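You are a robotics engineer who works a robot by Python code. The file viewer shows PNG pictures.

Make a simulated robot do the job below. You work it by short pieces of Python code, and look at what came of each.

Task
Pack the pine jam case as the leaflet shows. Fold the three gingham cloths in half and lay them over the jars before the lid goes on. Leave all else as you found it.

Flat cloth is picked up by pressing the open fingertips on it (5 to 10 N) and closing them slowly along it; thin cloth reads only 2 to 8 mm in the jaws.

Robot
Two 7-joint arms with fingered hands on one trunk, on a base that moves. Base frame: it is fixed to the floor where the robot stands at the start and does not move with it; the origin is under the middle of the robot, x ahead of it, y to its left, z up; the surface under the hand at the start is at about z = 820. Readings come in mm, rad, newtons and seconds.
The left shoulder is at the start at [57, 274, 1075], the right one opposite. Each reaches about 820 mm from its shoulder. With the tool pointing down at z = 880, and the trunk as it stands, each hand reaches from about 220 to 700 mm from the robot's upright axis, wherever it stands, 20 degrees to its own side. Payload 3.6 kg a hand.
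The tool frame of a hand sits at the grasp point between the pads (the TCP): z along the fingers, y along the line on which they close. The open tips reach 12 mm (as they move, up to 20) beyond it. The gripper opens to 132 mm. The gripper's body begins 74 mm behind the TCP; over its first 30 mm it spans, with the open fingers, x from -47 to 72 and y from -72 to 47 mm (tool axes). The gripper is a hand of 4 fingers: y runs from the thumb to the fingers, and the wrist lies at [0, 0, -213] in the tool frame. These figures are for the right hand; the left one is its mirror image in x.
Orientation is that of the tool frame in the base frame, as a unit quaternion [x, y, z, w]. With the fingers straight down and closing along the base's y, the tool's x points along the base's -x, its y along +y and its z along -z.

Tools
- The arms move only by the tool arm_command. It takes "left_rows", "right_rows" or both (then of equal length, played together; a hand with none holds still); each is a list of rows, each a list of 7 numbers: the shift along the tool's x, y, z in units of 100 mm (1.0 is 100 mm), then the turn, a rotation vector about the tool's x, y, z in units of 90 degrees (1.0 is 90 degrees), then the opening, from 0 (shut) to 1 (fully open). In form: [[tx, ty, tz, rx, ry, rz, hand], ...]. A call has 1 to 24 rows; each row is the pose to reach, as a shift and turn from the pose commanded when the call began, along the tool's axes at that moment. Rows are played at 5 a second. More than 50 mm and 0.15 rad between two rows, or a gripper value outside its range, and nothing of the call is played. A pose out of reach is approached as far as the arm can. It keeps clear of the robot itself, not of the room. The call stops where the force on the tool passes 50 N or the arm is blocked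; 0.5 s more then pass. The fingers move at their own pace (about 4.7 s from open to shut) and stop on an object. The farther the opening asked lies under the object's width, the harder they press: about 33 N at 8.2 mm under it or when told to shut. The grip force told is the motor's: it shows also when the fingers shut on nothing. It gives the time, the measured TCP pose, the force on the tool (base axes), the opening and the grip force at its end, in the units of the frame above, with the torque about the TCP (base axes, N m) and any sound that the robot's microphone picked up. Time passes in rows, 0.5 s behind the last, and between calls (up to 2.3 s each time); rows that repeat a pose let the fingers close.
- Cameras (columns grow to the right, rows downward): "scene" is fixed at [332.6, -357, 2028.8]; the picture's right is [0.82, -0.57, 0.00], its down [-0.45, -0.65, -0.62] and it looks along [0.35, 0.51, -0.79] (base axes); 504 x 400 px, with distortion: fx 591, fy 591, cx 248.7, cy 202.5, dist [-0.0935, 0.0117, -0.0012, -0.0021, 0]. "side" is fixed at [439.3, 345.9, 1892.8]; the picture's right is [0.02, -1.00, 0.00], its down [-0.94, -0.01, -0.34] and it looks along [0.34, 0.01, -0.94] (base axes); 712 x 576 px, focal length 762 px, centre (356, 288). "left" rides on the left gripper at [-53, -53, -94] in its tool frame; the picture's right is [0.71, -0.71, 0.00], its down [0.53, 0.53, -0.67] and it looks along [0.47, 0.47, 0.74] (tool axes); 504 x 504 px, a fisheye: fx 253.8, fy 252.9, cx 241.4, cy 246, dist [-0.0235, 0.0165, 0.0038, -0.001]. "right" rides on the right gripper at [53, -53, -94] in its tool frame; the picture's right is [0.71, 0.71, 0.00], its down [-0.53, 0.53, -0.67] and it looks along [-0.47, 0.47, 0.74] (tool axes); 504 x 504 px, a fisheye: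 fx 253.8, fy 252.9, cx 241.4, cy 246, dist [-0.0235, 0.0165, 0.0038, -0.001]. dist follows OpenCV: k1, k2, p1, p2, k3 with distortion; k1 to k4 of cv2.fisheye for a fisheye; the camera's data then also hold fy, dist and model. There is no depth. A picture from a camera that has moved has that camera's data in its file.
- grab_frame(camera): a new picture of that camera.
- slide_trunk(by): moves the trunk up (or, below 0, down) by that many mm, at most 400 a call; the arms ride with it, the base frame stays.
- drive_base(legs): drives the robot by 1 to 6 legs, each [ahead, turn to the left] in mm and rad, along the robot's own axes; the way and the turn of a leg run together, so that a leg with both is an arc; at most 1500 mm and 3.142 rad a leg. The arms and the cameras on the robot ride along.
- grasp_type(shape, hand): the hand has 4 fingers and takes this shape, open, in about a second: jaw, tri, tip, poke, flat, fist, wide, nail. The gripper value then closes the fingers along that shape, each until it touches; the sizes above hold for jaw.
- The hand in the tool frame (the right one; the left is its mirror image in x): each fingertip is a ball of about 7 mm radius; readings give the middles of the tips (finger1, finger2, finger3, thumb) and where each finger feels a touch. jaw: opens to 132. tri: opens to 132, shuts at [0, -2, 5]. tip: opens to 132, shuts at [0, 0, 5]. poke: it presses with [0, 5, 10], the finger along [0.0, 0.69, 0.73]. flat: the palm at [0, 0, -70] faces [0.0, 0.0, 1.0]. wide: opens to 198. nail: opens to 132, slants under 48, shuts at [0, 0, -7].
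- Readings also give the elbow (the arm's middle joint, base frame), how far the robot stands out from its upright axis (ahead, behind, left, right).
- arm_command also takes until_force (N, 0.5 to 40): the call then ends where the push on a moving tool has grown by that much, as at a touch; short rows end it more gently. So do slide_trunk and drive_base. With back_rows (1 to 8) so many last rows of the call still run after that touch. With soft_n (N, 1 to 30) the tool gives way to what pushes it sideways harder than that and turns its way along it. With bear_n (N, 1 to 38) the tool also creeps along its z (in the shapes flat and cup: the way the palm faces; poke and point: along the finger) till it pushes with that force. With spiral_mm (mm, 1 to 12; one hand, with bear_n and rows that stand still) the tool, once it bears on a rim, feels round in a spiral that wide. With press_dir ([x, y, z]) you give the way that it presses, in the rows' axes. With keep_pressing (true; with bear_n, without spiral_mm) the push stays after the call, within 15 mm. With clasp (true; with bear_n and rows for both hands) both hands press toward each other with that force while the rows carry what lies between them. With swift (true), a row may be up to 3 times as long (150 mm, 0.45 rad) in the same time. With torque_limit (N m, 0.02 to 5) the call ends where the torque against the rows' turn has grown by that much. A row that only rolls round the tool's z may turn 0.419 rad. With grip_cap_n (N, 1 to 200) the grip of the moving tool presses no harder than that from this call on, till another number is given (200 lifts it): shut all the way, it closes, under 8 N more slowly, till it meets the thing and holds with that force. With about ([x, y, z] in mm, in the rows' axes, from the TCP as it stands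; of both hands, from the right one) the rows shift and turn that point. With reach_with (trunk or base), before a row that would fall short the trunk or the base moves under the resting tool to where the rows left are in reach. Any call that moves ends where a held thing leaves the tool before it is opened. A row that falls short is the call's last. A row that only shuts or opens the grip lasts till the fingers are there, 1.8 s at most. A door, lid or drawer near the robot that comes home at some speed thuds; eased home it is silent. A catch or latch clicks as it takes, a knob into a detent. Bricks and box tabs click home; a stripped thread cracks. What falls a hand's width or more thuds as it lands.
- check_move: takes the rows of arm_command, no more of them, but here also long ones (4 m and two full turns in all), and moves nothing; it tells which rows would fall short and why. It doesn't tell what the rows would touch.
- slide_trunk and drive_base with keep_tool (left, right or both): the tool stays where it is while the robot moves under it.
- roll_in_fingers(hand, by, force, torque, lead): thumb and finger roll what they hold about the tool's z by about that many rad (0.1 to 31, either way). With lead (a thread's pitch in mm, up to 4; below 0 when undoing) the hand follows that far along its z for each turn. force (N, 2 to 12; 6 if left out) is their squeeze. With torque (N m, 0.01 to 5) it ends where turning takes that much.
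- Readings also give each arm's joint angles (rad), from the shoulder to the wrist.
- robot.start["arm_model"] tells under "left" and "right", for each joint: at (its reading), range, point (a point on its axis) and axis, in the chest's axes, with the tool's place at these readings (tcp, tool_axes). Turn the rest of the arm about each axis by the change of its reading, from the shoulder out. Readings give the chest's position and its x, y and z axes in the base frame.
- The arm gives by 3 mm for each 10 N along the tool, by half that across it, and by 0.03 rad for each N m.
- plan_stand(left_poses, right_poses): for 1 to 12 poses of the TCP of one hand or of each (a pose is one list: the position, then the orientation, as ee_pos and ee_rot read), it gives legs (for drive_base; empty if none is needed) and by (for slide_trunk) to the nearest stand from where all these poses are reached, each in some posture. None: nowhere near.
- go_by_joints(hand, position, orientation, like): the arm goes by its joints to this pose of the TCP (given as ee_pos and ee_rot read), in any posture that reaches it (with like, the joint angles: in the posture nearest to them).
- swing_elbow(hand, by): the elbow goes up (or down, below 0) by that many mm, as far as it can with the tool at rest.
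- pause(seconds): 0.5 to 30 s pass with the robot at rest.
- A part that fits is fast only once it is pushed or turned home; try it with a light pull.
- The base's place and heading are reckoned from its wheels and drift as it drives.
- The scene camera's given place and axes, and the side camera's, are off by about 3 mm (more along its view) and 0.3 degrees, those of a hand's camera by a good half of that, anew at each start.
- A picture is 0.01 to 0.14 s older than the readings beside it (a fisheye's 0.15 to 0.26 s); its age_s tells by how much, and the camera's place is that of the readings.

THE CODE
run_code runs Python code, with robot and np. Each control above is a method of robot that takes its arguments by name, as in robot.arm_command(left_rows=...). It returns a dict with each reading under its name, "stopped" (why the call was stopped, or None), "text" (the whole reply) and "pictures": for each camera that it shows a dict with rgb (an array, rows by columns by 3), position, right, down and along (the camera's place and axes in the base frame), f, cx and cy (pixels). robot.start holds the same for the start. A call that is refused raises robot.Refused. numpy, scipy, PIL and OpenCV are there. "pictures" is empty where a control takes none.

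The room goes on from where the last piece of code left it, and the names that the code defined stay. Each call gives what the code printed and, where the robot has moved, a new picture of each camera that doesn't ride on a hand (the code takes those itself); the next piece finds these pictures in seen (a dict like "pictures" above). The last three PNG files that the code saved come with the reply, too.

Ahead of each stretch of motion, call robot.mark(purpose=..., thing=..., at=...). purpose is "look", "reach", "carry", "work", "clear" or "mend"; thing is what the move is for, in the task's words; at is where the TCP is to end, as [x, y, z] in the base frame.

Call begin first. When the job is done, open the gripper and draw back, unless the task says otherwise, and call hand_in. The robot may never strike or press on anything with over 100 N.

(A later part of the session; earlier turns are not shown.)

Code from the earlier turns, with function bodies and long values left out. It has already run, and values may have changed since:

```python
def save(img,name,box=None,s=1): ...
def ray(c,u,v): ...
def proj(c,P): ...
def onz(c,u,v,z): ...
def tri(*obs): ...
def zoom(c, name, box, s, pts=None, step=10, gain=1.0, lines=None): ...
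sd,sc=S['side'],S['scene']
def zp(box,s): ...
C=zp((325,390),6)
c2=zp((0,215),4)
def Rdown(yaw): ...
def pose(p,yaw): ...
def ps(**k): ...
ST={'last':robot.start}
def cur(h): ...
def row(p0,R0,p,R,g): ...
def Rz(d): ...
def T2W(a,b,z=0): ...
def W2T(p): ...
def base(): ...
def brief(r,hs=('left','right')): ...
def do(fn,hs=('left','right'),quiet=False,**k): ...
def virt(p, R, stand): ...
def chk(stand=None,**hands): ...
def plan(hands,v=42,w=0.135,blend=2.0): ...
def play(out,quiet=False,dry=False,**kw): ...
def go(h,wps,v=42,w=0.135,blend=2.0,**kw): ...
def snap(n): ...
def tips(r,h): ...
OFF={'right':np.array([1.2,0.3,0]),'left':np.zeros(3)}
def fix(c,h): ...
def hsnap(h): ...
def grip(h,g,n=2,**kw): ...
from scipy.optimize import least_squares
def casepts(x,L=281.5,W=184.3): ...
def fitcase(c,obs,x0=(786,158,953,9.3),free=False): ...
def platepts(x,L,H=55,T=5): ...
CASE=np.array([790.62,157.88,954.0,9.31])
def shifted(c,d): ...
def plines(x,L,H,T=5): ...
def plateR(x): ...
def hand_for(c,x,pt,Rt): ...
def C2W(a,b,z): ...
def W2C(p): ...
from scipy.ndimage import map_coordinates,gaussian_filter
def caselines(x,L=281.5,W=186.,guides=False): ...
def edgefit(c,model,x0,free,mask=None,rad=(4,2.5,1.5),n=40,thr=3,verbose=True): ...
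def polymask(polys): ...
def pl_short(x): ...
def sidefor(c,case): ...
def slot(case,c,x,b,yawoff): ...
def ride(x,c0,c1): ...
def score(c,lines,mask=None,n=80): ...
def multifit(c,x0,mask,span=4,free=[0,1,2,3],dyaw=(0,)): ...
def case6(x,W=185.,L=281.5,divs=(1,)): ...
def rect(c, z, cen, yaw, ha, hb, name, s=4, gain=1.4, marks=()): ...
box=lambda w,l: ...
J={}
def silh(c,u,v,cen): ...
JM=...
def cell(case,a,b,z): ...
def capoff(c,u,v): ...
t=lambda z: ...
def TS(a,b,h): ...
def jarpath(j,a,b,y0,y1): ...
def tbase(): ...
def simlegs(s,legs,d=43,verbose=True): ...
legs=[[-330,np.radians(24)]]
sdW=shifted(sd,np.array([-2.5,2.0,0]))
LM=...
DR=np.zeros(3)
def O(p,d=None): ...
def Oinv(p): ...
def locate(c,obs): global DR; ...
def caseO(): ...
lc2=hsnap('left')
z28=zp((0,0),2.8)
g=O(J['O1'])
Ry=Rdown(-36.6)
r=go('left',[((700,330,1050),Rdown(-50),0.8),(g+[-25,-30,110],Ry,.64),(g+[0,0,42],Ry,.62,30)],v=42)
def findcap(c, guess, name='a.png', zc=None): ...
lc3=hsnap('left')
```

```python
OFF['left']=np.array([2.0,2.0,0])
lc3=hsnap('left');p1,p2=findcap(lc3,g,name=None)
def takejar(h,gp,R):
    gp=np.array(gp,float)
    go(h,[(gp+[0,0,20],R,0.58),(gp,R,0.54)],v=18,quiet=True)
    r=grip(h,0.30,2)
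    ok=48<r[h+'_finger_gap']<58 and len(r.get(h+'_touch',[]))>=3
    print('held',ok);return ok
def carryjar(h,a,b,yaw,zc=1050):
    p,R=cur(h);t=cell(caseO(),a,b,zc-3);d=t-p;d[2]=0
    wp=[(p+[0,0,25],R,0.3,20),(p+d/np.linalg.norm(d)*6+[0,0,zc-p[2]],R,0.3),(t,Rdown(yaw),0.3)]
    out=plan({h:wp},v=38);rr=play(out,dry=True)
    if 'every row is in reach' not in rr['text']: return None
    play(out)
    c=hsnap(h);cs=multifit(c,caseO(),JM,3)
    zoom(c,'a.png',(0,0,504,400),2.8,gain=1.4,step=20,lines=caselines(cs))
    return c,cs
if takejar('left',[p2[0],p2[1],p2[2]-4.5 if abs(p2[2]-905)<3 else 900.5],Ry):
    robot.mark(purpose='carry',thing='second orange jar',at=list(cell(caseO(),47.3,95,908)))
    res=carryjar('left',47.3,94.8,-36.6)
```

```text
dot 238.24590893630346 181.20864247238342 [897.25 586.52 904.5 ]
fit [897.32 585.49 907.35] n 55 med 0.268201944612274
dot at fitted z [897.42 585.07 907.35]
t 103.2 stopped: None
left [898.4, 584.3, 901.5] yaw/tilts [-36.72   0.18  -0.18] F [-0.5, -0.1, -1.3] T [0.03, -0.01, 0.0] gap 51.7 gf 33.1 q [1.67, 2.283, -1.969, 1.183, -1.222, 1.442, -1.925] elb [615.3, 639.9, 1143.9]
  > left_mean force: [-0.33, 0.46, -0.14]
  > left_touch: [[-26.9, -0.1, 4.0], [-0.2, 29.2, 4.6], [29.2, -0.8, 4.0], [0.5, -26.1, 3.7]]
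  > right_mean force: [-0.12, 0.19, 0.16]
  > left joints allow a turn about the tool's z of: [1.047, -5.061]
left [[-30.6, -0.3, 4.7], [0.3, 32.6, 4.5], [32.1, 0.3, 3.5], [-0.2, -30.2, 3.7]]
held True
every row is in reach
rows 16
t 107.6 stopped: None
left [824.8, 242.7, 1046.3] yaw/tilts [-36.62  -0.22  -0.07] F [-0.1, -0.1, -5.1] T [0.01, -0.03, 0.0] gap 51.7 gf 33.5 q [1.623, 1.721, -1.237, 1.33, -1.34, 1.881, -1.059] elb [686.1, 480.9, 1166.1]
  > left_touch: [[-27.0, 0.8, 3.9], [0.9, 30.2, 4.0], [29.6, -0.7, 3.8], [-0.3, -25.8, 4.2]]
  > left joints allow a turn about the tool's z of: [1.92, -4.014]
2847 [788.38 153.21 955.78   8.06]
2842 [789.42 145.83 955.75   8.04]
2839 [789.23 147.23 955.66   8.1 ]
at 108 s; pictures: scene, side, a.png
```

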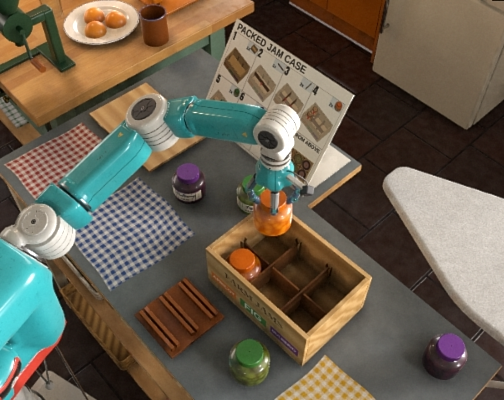

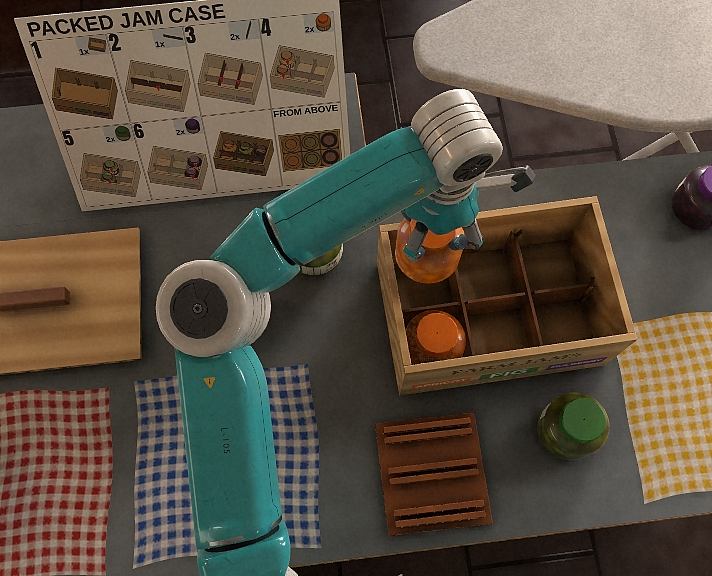

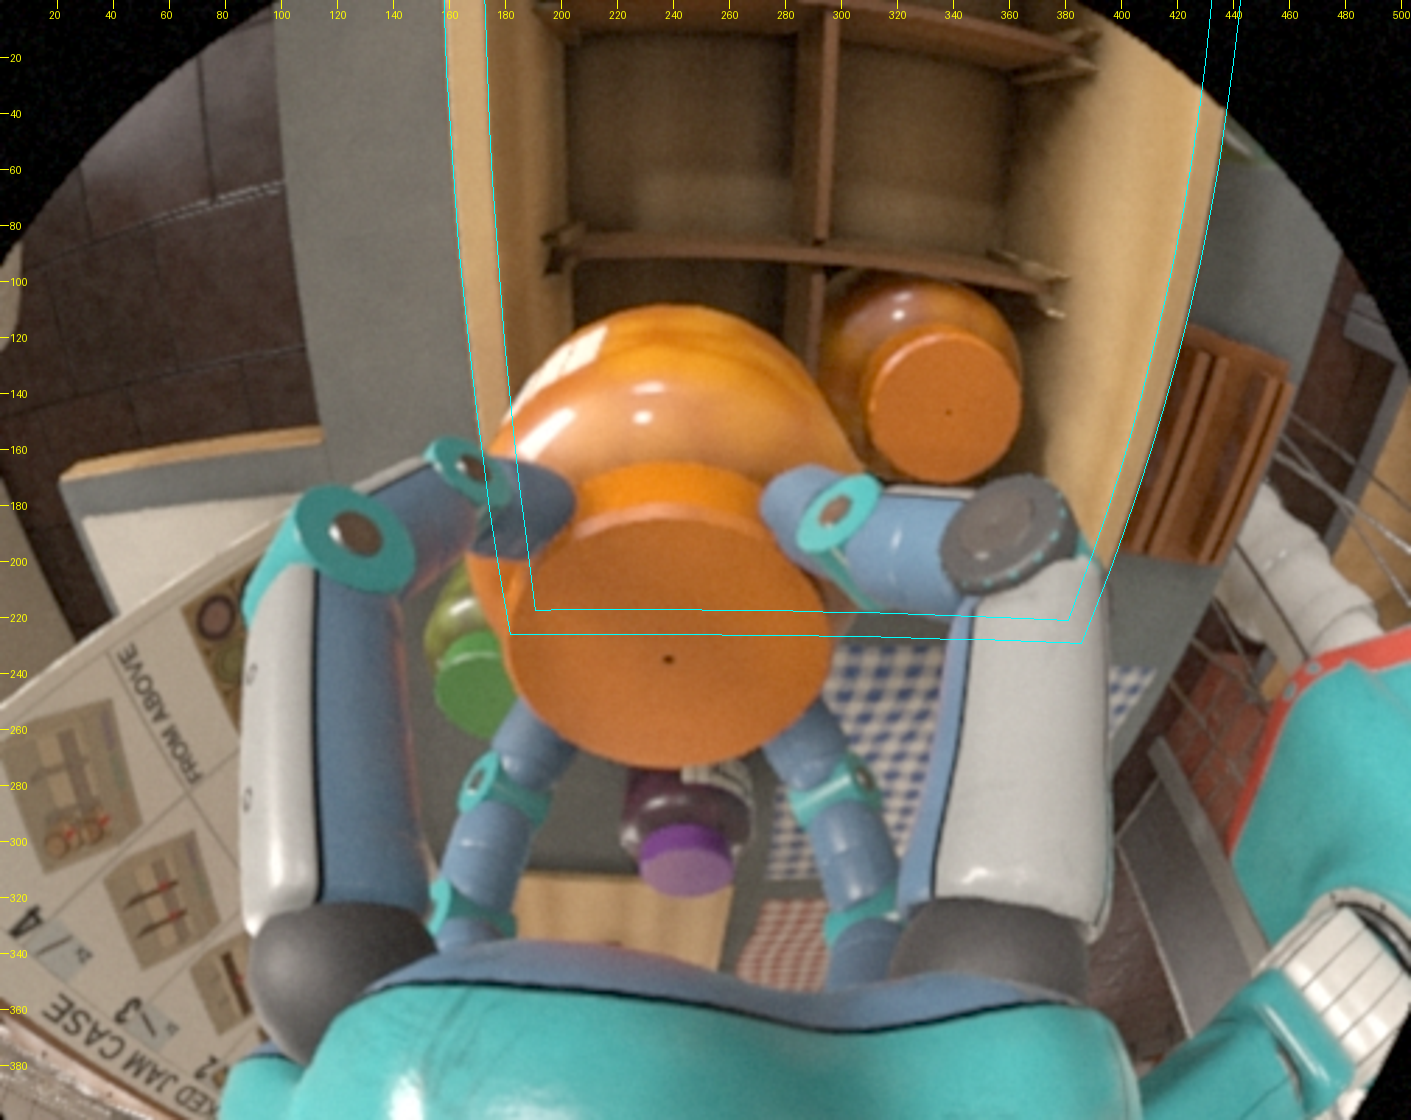

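```python
lc4,cs=res
co=caseO();co[:3]=cell(cs,0,0,0)*[1,1,0]+[0,0,955.5];co[3]=8.1
co[:3]+=Rz(8.1).apply([0,(Rz(-8.1).apply(caseO()[:3]-co[:3]))[1],0]);print(co)
grid=[(-92,s_*47.3+t,92,s_*47.3+t) for s_ in (-1,1) for t in (-2.5,2.5)]+[(t,-140,t,140) for t in (-2.5,2.5)]
rect(lc4,887.3,co[:2],co[3],110,150,'a.png',s=4.5,marks=grid)
z28=zp((0,0),2.8)
sdn=snap('side');zoom(sdn,'b.png',(380,200,520,380),7,gain=1.4)
print('first cap',Rz(-co[3]).apply(onz(lc4,*z28(949,412),914.5)-co[:3]))
print('own cap',Rz(-co[3]).apply(lc4['tcp'][0]+capoff(lc4,*z28(669,659))-co[:3]),Rz(-co[3]).apply(lc4['tcp'][0]-co[:3]))
```

```text
[790.04 141.54 955.5    8.1 ]
first cap [-45.86  94.48 -41.  ]
own cap [48.53 94.92 90.8 ] [48.66 95.26 90.8 ]
at 108 s; pictures: a.png, b.png
```

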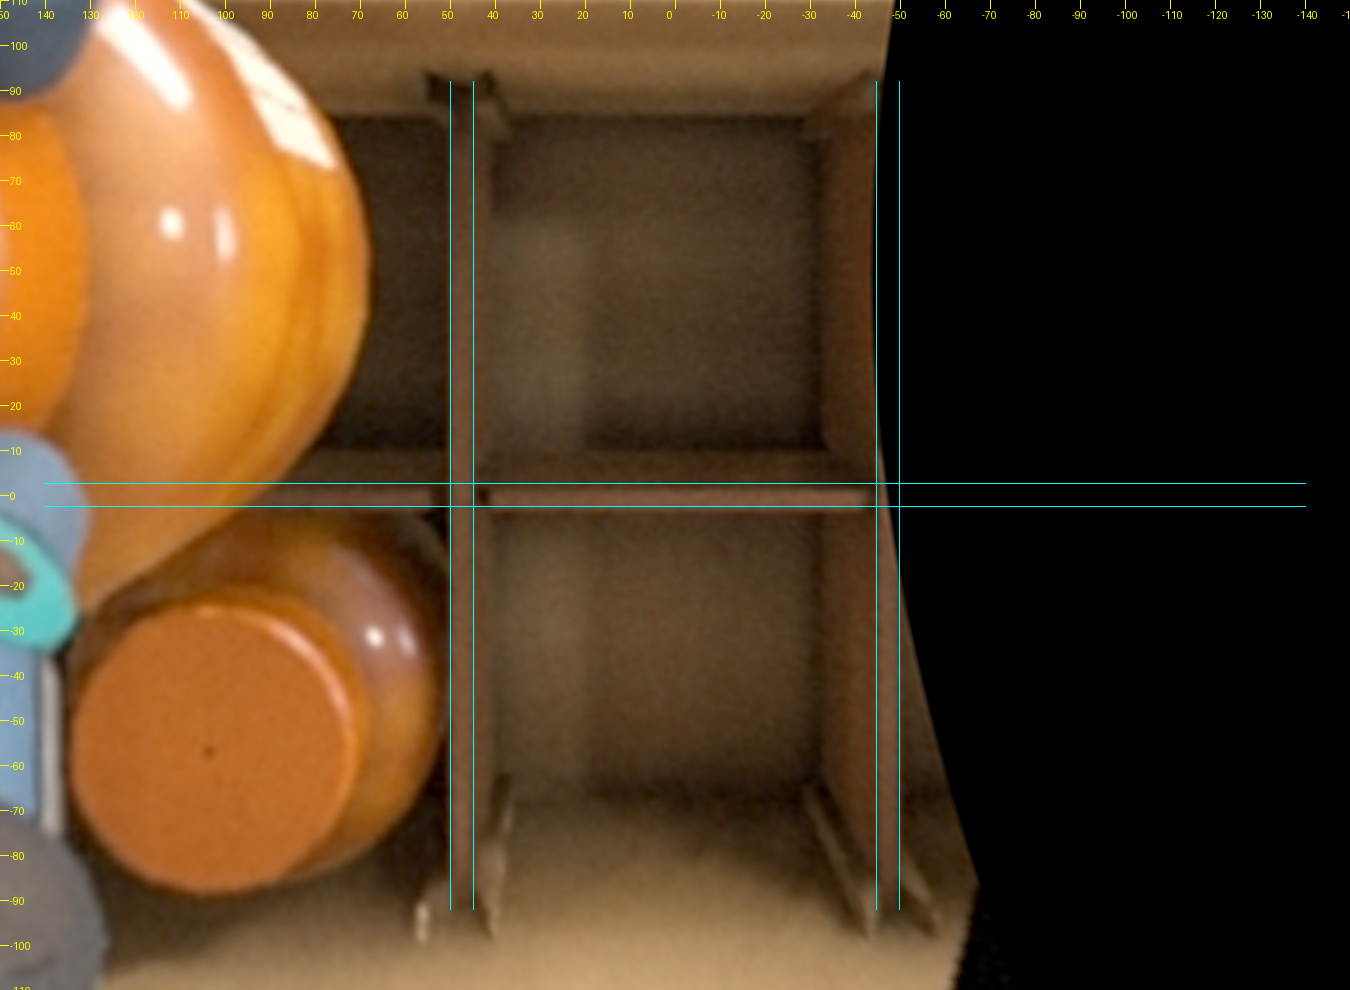

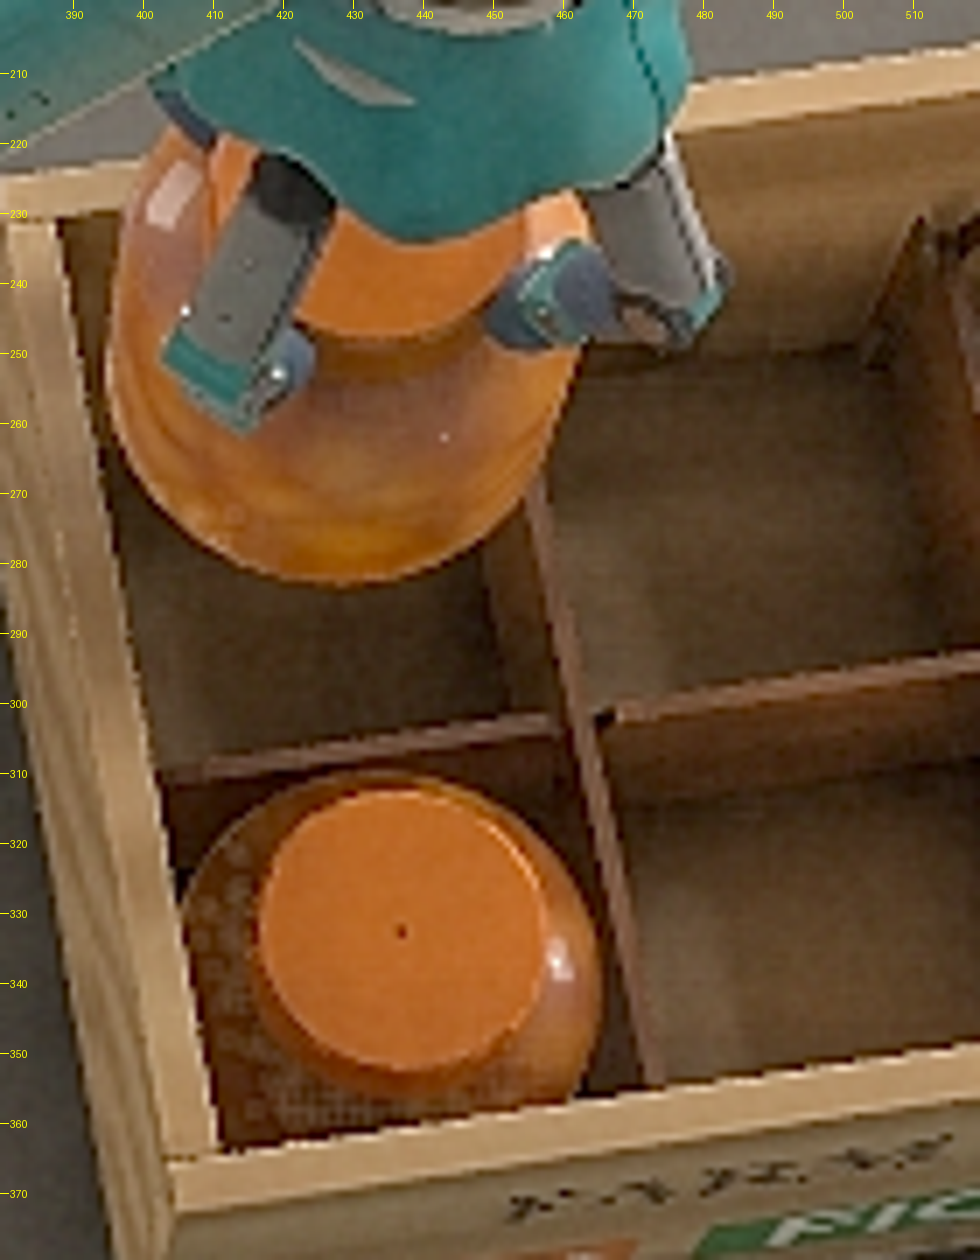

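```python
def setjar(h,t,R):
    t=np.array(t,float);f=lambda z:np.r_[t[:2],z]
    z0=cur(h)[0][2]
    r=go(h,[(f(z0-10),R,0.3,10),(f(923),R,0.3,10),(f(900),R,0.3,3)],blend=1.5,until_force=6)
    ok=r['stopped'] is not None and r[h+'_ee_pos'][2]<914
    print('seated',ok);return ok
ok=setjar('left',cell(co,46.9,95.2,0),Rdown(-36.8))
CO=co.copy();CO[:3]=cell(co,-0.5,0.3,955.5)
```

```text
rows 22
t 114.4 stopped: stopped in row 20 (left hand): the force on the tool changed by as much as was asked; the commanded pose now lies on the row's line, as far along as the tool got
left [822.4, 242.8, 910.9] yaw/tilts [-36.62   0.07   0.14] F [-0.4, 0.1, -2.9] T [0.0, -0.05, -0.02] gap 51.9 gf 33.0 q [1.337, 1.77, -1.33, 1.529, -1.3, 1.487, -1.019] elb [688.8, 500.1, 1143.0]
  > left_touch: [[-26.4, 0.2, 4.1], [-0.2, 30.1, 3.9], [29.6, -0.6, 3.9], [0.1, -25.2, 3.7]]
  > left joints allow a turn about the tool's z of: [1.92, -4.014]
  > stopped in row 20 (left hand): the force on the tool changed by as much as was asked; the commanded pose now lies on the row's line, as far along as the tool got
seated True
at 114 s; pictures: scene, side
```

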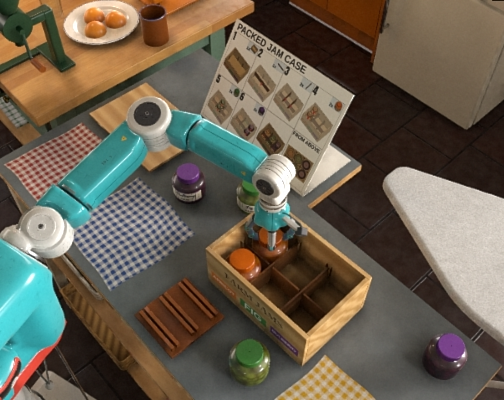

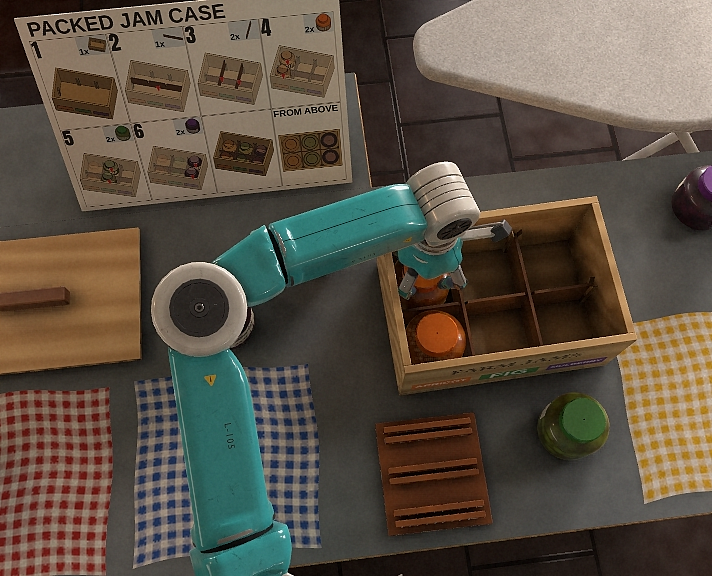

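```python
def letgo_to(h,thing,nxt,g,R,via=None):
    p,R0=cur(h)
    robot.mark(purpose='clear',thing=thing,at=list(p+[0,0,85]))
    grip(h,0.48,1,quiet=True)
    p,R0=cur(h);d=p-g;d[2]=0;d/=np.linalg.norm(d)
    robot.mark(purpose='reach',thing=nxt,at=[g[0],g[1],901])
    wp=[(p+[0,0,30],R0,0.48,22),(p+[0,0,85],R0,0.5),(np.r_[g[:2]+d[:2]*20,992],R,0.62),(g+[0,0,43],R,0.62,30)]
    out=plan({h:wp},v=40);rr=play(out,dry=True)
    if 'every row is in reach' not in rr['text']: return None
    play(out);c=hsnap(h);return findcap(c,g+[0,0,1.5])
g=O(J['G1'])+[0.5,-2,0]
p1,p2=letgo_to('left','second orange jar','green jar',g,Ry)
```

```text
left [[-36.0, -0.5, 4.6], [-0.8, 38.6, 4.1], [36.6, -0.7, 5.5], [-0.2, -34.9, 4.0]]
every row is in reach
rows 11
t 118.9 stopped: None
left [886.7, 399.9, 947.8] yaw/tilts [-36.72  -0.04   0.11] F [-0.1, -0.2, -0.2] T [0.02, -0.03, 0.0] gap 81.2 gf 0.0 q [1.26, 2.044, -1.384, 1.354, -1.189, 1.513, -1.478] elb [654.1, 572.9, 1168.0]
  > left joints allow a turn about the tool's z of: [1.396, -4.363]
dot 239.89712514807348 181.01770436955448 [886.95 396.04 906.  ]
fit [886.7  397.1  904.01] n 60 med 0.20374651765148702
dot at fitted z [886.81 397.07 904.01]
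at 119 s; pictures: scene, side, a.png
```

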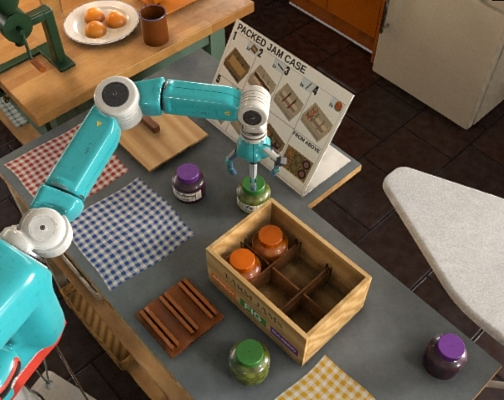

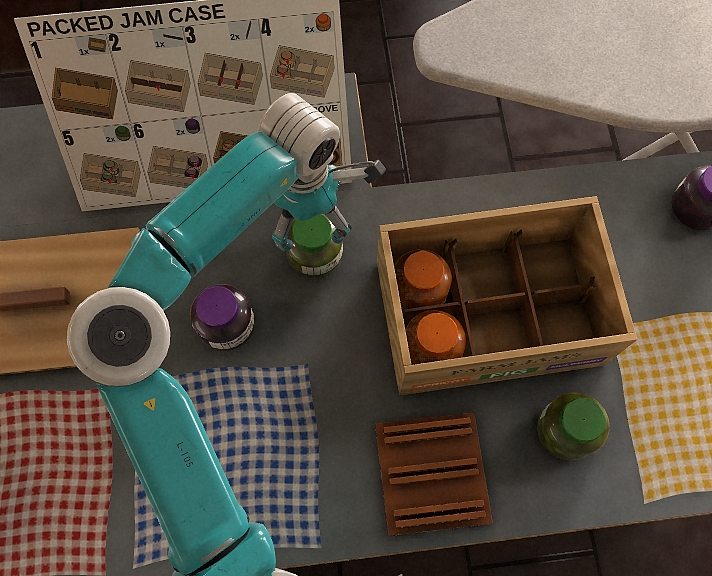

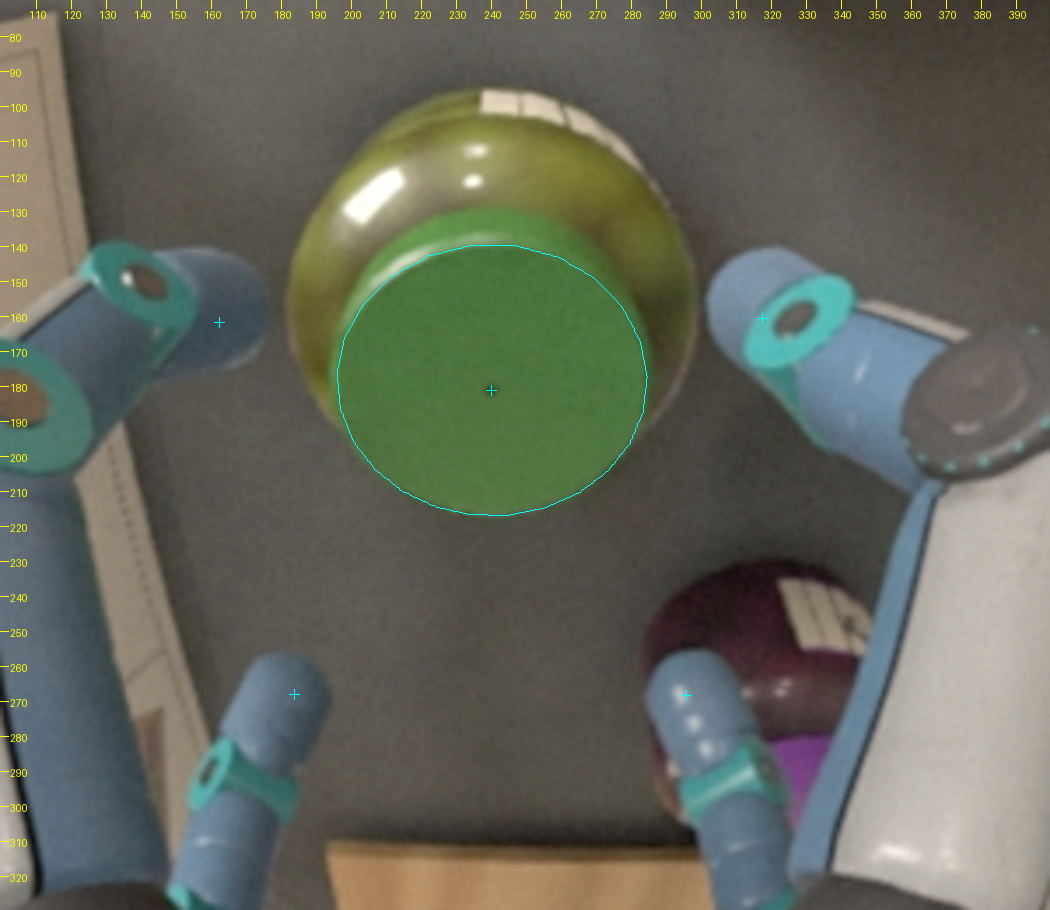

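```python
def checkcell(c,co,name='b.png'):
    rect(c,887.3,co[:2],co[3],110,160,name,s=4,marks=grid)
    print('tcp in case',Rz(-co[3]).apply(c['tcp'][0]-co[:3]))
def carryjar(h,co,a,b,yaw,zc=1050):
    p,R=cur(h);t=cell(co,a,b,zc-3);d=t-p;d[2]=0
    wp=[(p+[0,0,25],R,0.3,20),(p+d/np.linalg.norm(d)*6+[0,0,zc-p[2]],R,0.3),(t,Rdown(yaw),0.3)]
    out=plan({h:wp},v=38);rr=play(out,dry=True)
    if 'every row is in reach' not in rr['text']: return None
    play(out)
    c=hsnap(h);zoom(c,'a.png',(0,0,504,400),2.4,gain=1.4,step=20,lines=caselines(co));checkcell(c,co)
    return c
if takejar('left',[886.8,397.5,901.5],Ry):
    robot.mark(purpose='carry',thing='green jar',at=list(cell(CO,47.3,0,910)))
    lc5=carryjar('left',CO,47.3,0,-36.8)
```

```text
t 122.2 stopped: None
left [888.0, 397.3, 900.3] yaw/tilts [-36.62   0.07   0.14] F [-0.3, 0.3, -1.2] T [0.02, -0.03, -0.01] gap 51.0 gf 32.9 q [1.192, 2.021, -1.459, 1.389, -1.152, 1.365, -1.477] elb [658.9, 568.0, 1163.1]
  > left_mean force: [-0.74, -0.02, -0.16]
  > left_touch: [[-26.6, -0.8, 4.0], [0.6, 28.9, 3.9], [29.4, 0.6, 5.5], [-0.1, -27.6, 3.8]]
  > right_mean force: [0.0, 0.05, 0.09]
  > left joints allow a turn about the tool's z of: [1.396, -4.363]
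left [[-29.7, 0.8, 4.2], [0.5, 32.8, 3.4], [32.0, -0.2, 5.4], [-0.1, -29.8, 3.5]]
held True
every row is in reach
rows 14
t 126.2 stopped: None
left [836.9, 149.3, 1048.7] yaw/tilts [-36.47  -0.15  -0.29] F [-0.2, 0.0, -5.0] T [-0.01, -0.04, -0.01] gap 51.0 gf 32.6 q [1.648, 1.381, -1.148, 0.953, -1.51, 1.937, -1.11] elb [687.1, 376.1, 1156.9]
  > left_touch: [[-27.1, 0.3, 3.7], [0.4, 28.9, 4.1], [28.7, -0.7, 4.7], [0.4, -26.8, 4.1]]
  > left joints allow a turn about the tool's z of: [1.745, -4.014]
tcp in case [47.98  0.78 93.2 ]
at 126 s; pictures: scene, side, a.png, b.png
```

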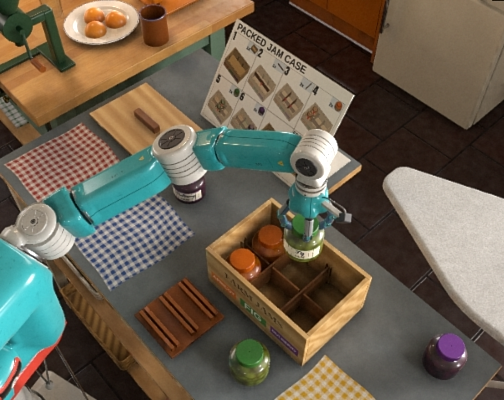

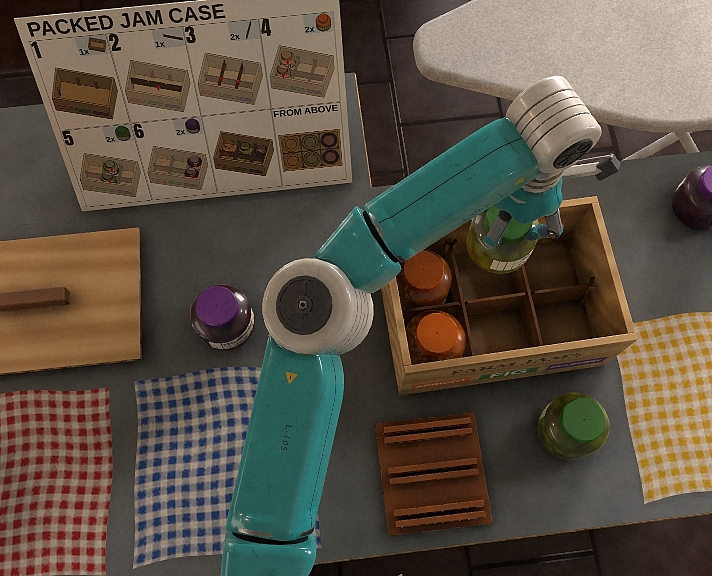

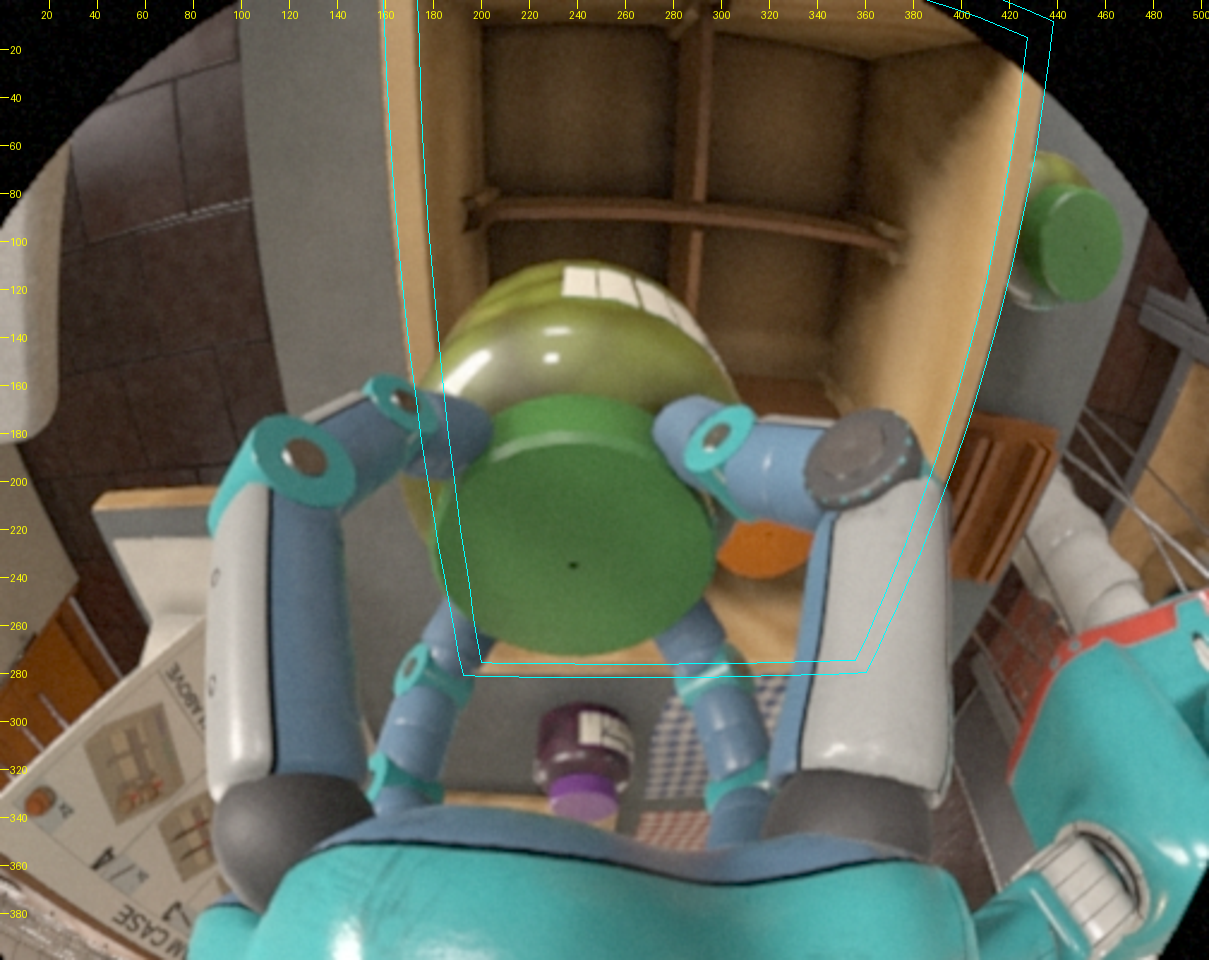

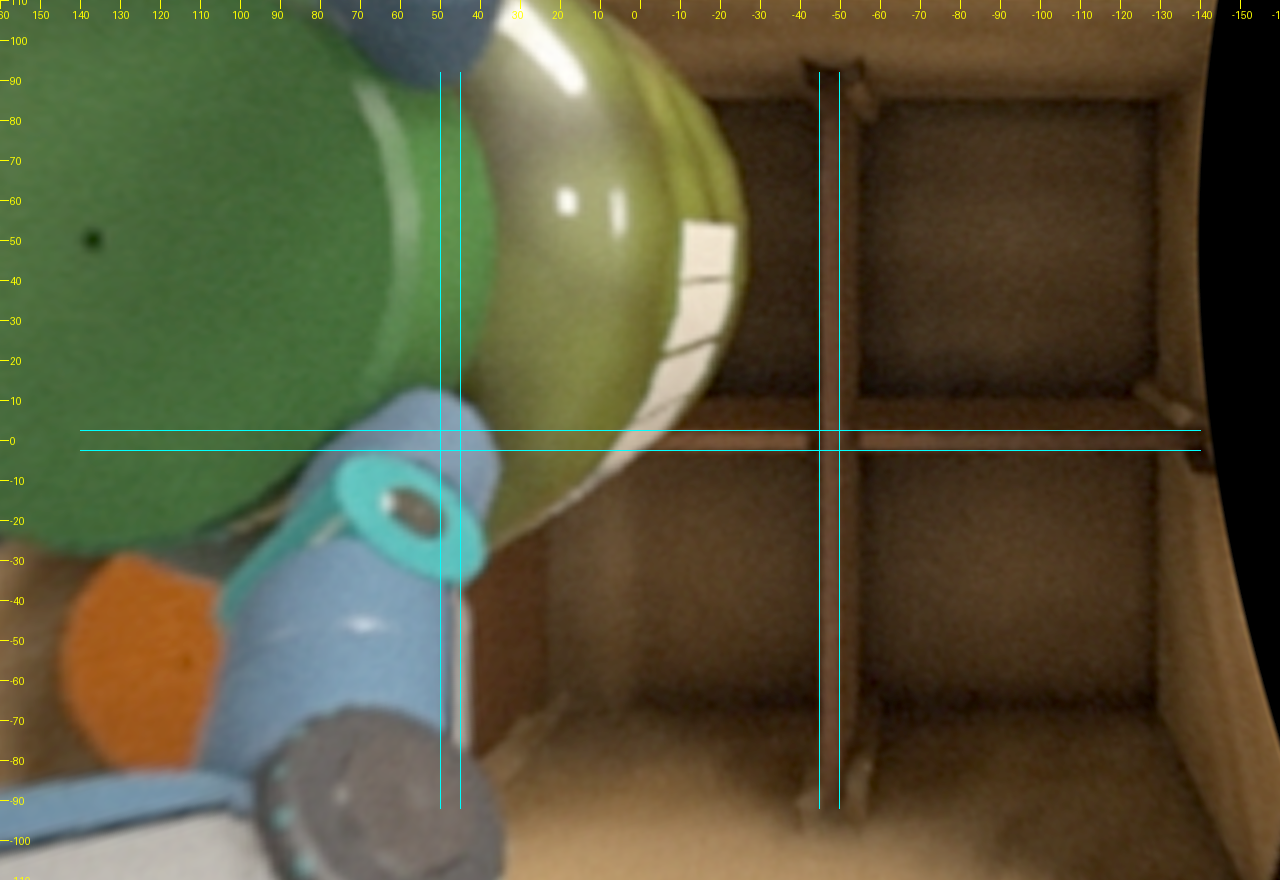

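```python
ok=setjar('left',cell(CO,47.5,-0.8,0),Rdown(-36.8))
if ok:
    g=O(J['G2'])+[-1,0,0]
    res=letgo_to('left','green jar','second green jar',g,Ry)
```

```text
rows 22
t 133.2 stopped: stopped in row 20 (left hand): the force on the tool changed by as much as was asked; the commanded pose now lies on the row's line, as far along as the tool got
left [835.6, 147.9, 910.8] yaw/tilts [-36.83   0.11   0.04] F [0.3, 0.2, -2.9] T [0.04, -0.03, -0.01] gap 51.1 gf 33.2 q [1.326, 1.438, -1.154, 1.19, -1.442, 1.625, -1.021] elb [701.9, 405.0, 1107.0]
  > left_touch: [[-27.2, 0.6, 4.6], [-0.2, 29.0, 4.1], [29.8, 0.2, 5.3], [-0.2, -27.1, 4.7]]
  > left joints allow a turn about the tool's z of: [1.92, -4.014]
  > stopped in row 20 (left hand): the force on the tool changed by as much as was asked; the commanded pose now lies on the row's line, as far along as the tool got
seated True
left [[-37.8, 0.0, 5.7], [-0.5, 38.4, 5.8], [38.9, -0.4, 5.4], [-0.7, -38.3, 4.9]]
every row is in reach
rows 12
t 137.4 stopped: None
left [616.5, 43.2, 948.2] yaw/tilts [-36.83  -0.18   0.18] F [-0.1, -0.1, 0.1] T [0.0, -0.03, -0.01] gap 81.2 gf 0.0 q [1.52, 1.185, -1.131, 1.604, -1.415, 1.717, -0.312] elb [680.9, 322.0, 1117.0]
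  > left joints allow a turn about the tool's z of: [2.618, -3.316]
dot 236.84046870100596 184.43660514433066 [618.2   42.09 906.  ]
fit [617.95  42.4  905.9 ] n 58 med 0.18361681571216518
dot at fitted z [618.2   42.14 905.9 ]
at 137 s; pictures: scene, side, a.png
```

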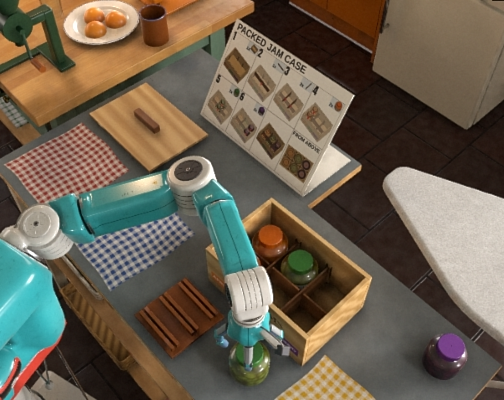

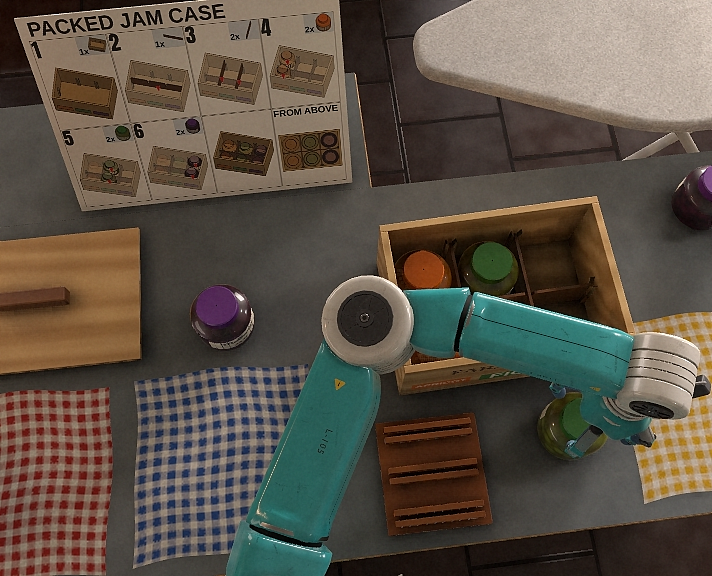

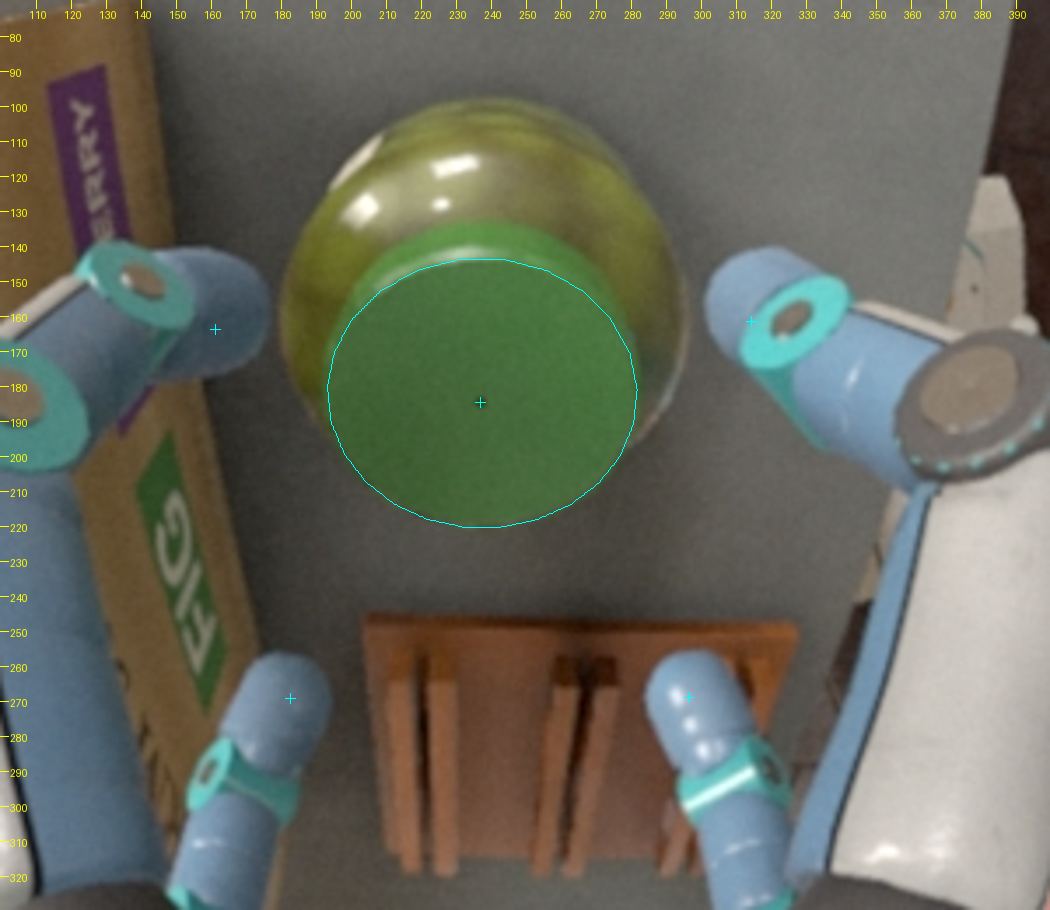

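```python
if takejar('left',[618.0,42.8,901.5],Ry):
    robot.mark(purpose='carry',thing='second green jar',at=list(cell(CO,-47.3,0,910)))
    lc6=carryjar('left',CO,-47.3,0,-36.8)
```

```text
t 140.5 stopped: None
left [618.5, 42.5, 900.6] yaw/tilts [-36.47   0.29  -0.15] F [-1.1, -0.2, 0.1] T [0.03, -0.02, 0.0] gap 51.7 gf 33.0 q [1.433, 1.182, -1.152, 1.635, -1.468, 1.621, -0.305] elb [685.1, 325.0, 1095.9]
  > left_mean force: [-0.47, -0.38, 0.09]
  > left_touch: [[-28.3, -0.7, 5.1], [-0.7, 29.1, 5.3], [27.6, 0.0, 4.1], [0.1, -27.8, 4.7]]
  > right_mean force: [-0.36, 0.22, 0.03]
  > left joints allow a turn about the tool's z of: [2.618, -3.316]
left [[-31.7, 0.5, 3.4], [-0.3, 32.1, 4.9], [32.6, -0.1, 3.7], [0.0, -31.4, 3.3]]
held True
every row is in reach
rows 11
t 143.9 stopped: None
left [742.1, 134.8, 1047.6] yaw/tilts [-36.47   0.07   0.14] F [0.0, 0.1, -5.1] T [-0.04, 0.0, -0.01] gap 51.7 gf 32.7 q [1.691, 1.473, -1.215, 1.395, -1.319, 1.883, -0.73] elb [688.0, 403.9, 1167.9]
  > left_touch: [[-28.8, -0.4, 3.9], [0.2, 29.6, 5.6], [27.9, 0.5, 4.1], [0.5, -26.8, 4.0]]
  > left joints allow a turn about the tool's z of: [2.269, -3.665]
tcp in case [-47.91  -0.21  92.1 ]
at 144 s; pictures: scene, side, a.png, b.png
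```

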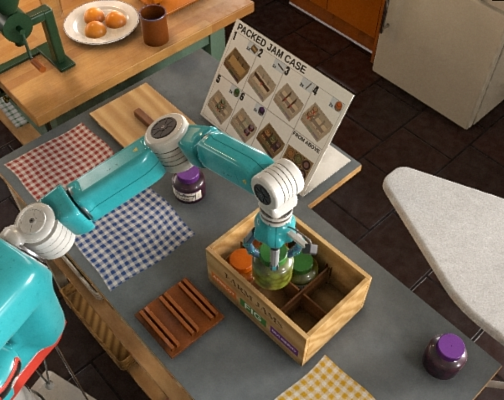

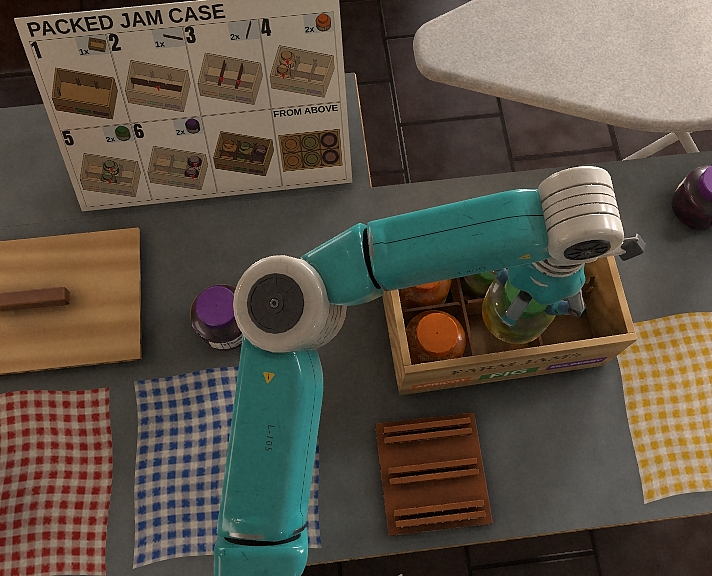

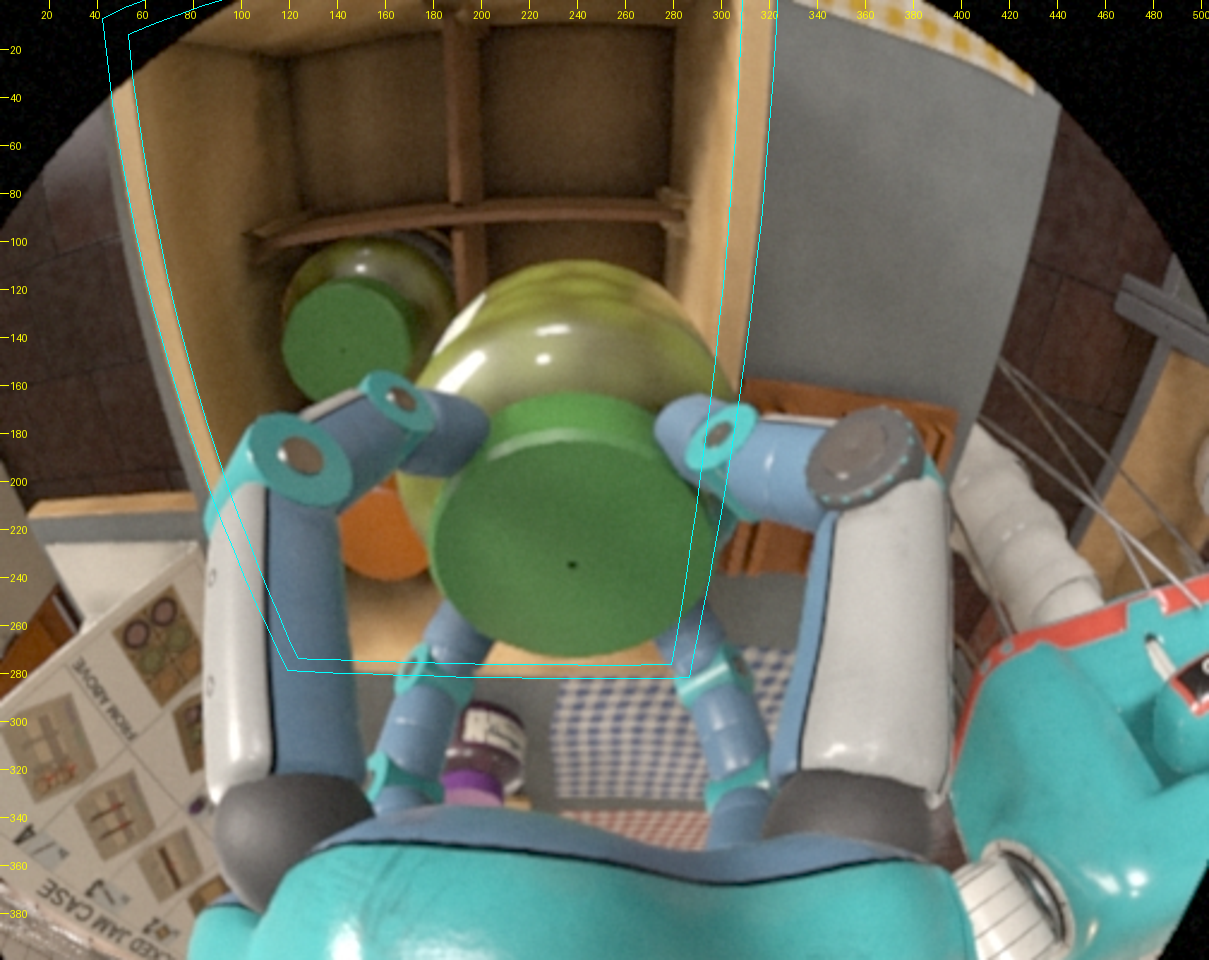

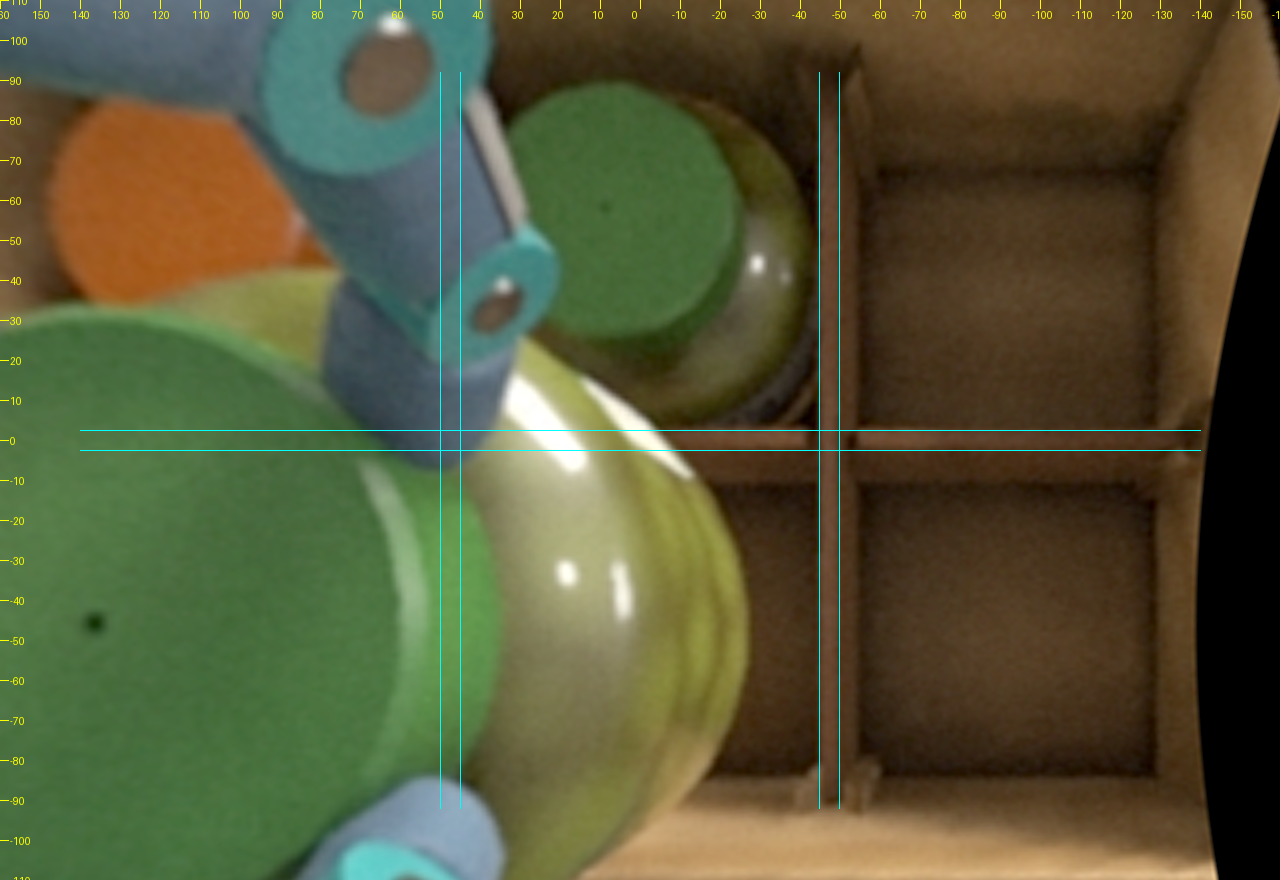

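```python
ok=setjar('left',cell(CO,-47.3,-0.3,0),Rdown(-36.8))
if ok:
    g=O(J['P1'])+[0,-2.5,0]
    res=letgo_to('left','second green jar','purple jar',g,Ry)
```

```text
rows 22
t 150.7 stopped: stopped in row 20 (left hand): the force on the tool changed by as much as was asked; the commanded pose now lies on the row's line, as far along as the tool got
left [743.9, 134.1, 910.1] yaw/tilts [-36.36   0.11  -0.33] F [2.3, -0.3, -3.2] T [0.01, 0.06, 0.07] gap 52.1 gf 32.6 q [1.447, 1.518, -1.309, 1.583, -1.36, 1.531, -0.689] elb [699.2, 421.9, 1129.0]
  > left_touch: [[-28.1, -0.3, 4.4], [-0.5, 28.6, 3.9], [27.6, -0.3, 4.1], [0.5, -28.1, 4.4]]
  > left joints allow a turn about the tool's z of: [2.269, -3.665]
  > stopped in row 20 (left hand): the force on the tool changed by as much as was asked; the commanded pose now lies on the row's line, as far along as the tool got
seated True
left [[-35.5, 0.6, 5.1], [-0.2, 36.7, 5.3], [36.9, 0.4, 5.2], [-0.3, -35.6, 3.6]]
left hand would fall short: row 15, 16 (row 15: joint 2 at its end (1 is at the shoulder); short by 15.0 mm and 0.0 rad; another posture of the arm reaches the last pose; with reach_with the robot looks for a place from which the rows are in reach)
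at 152 s; pictures: scene, side
```

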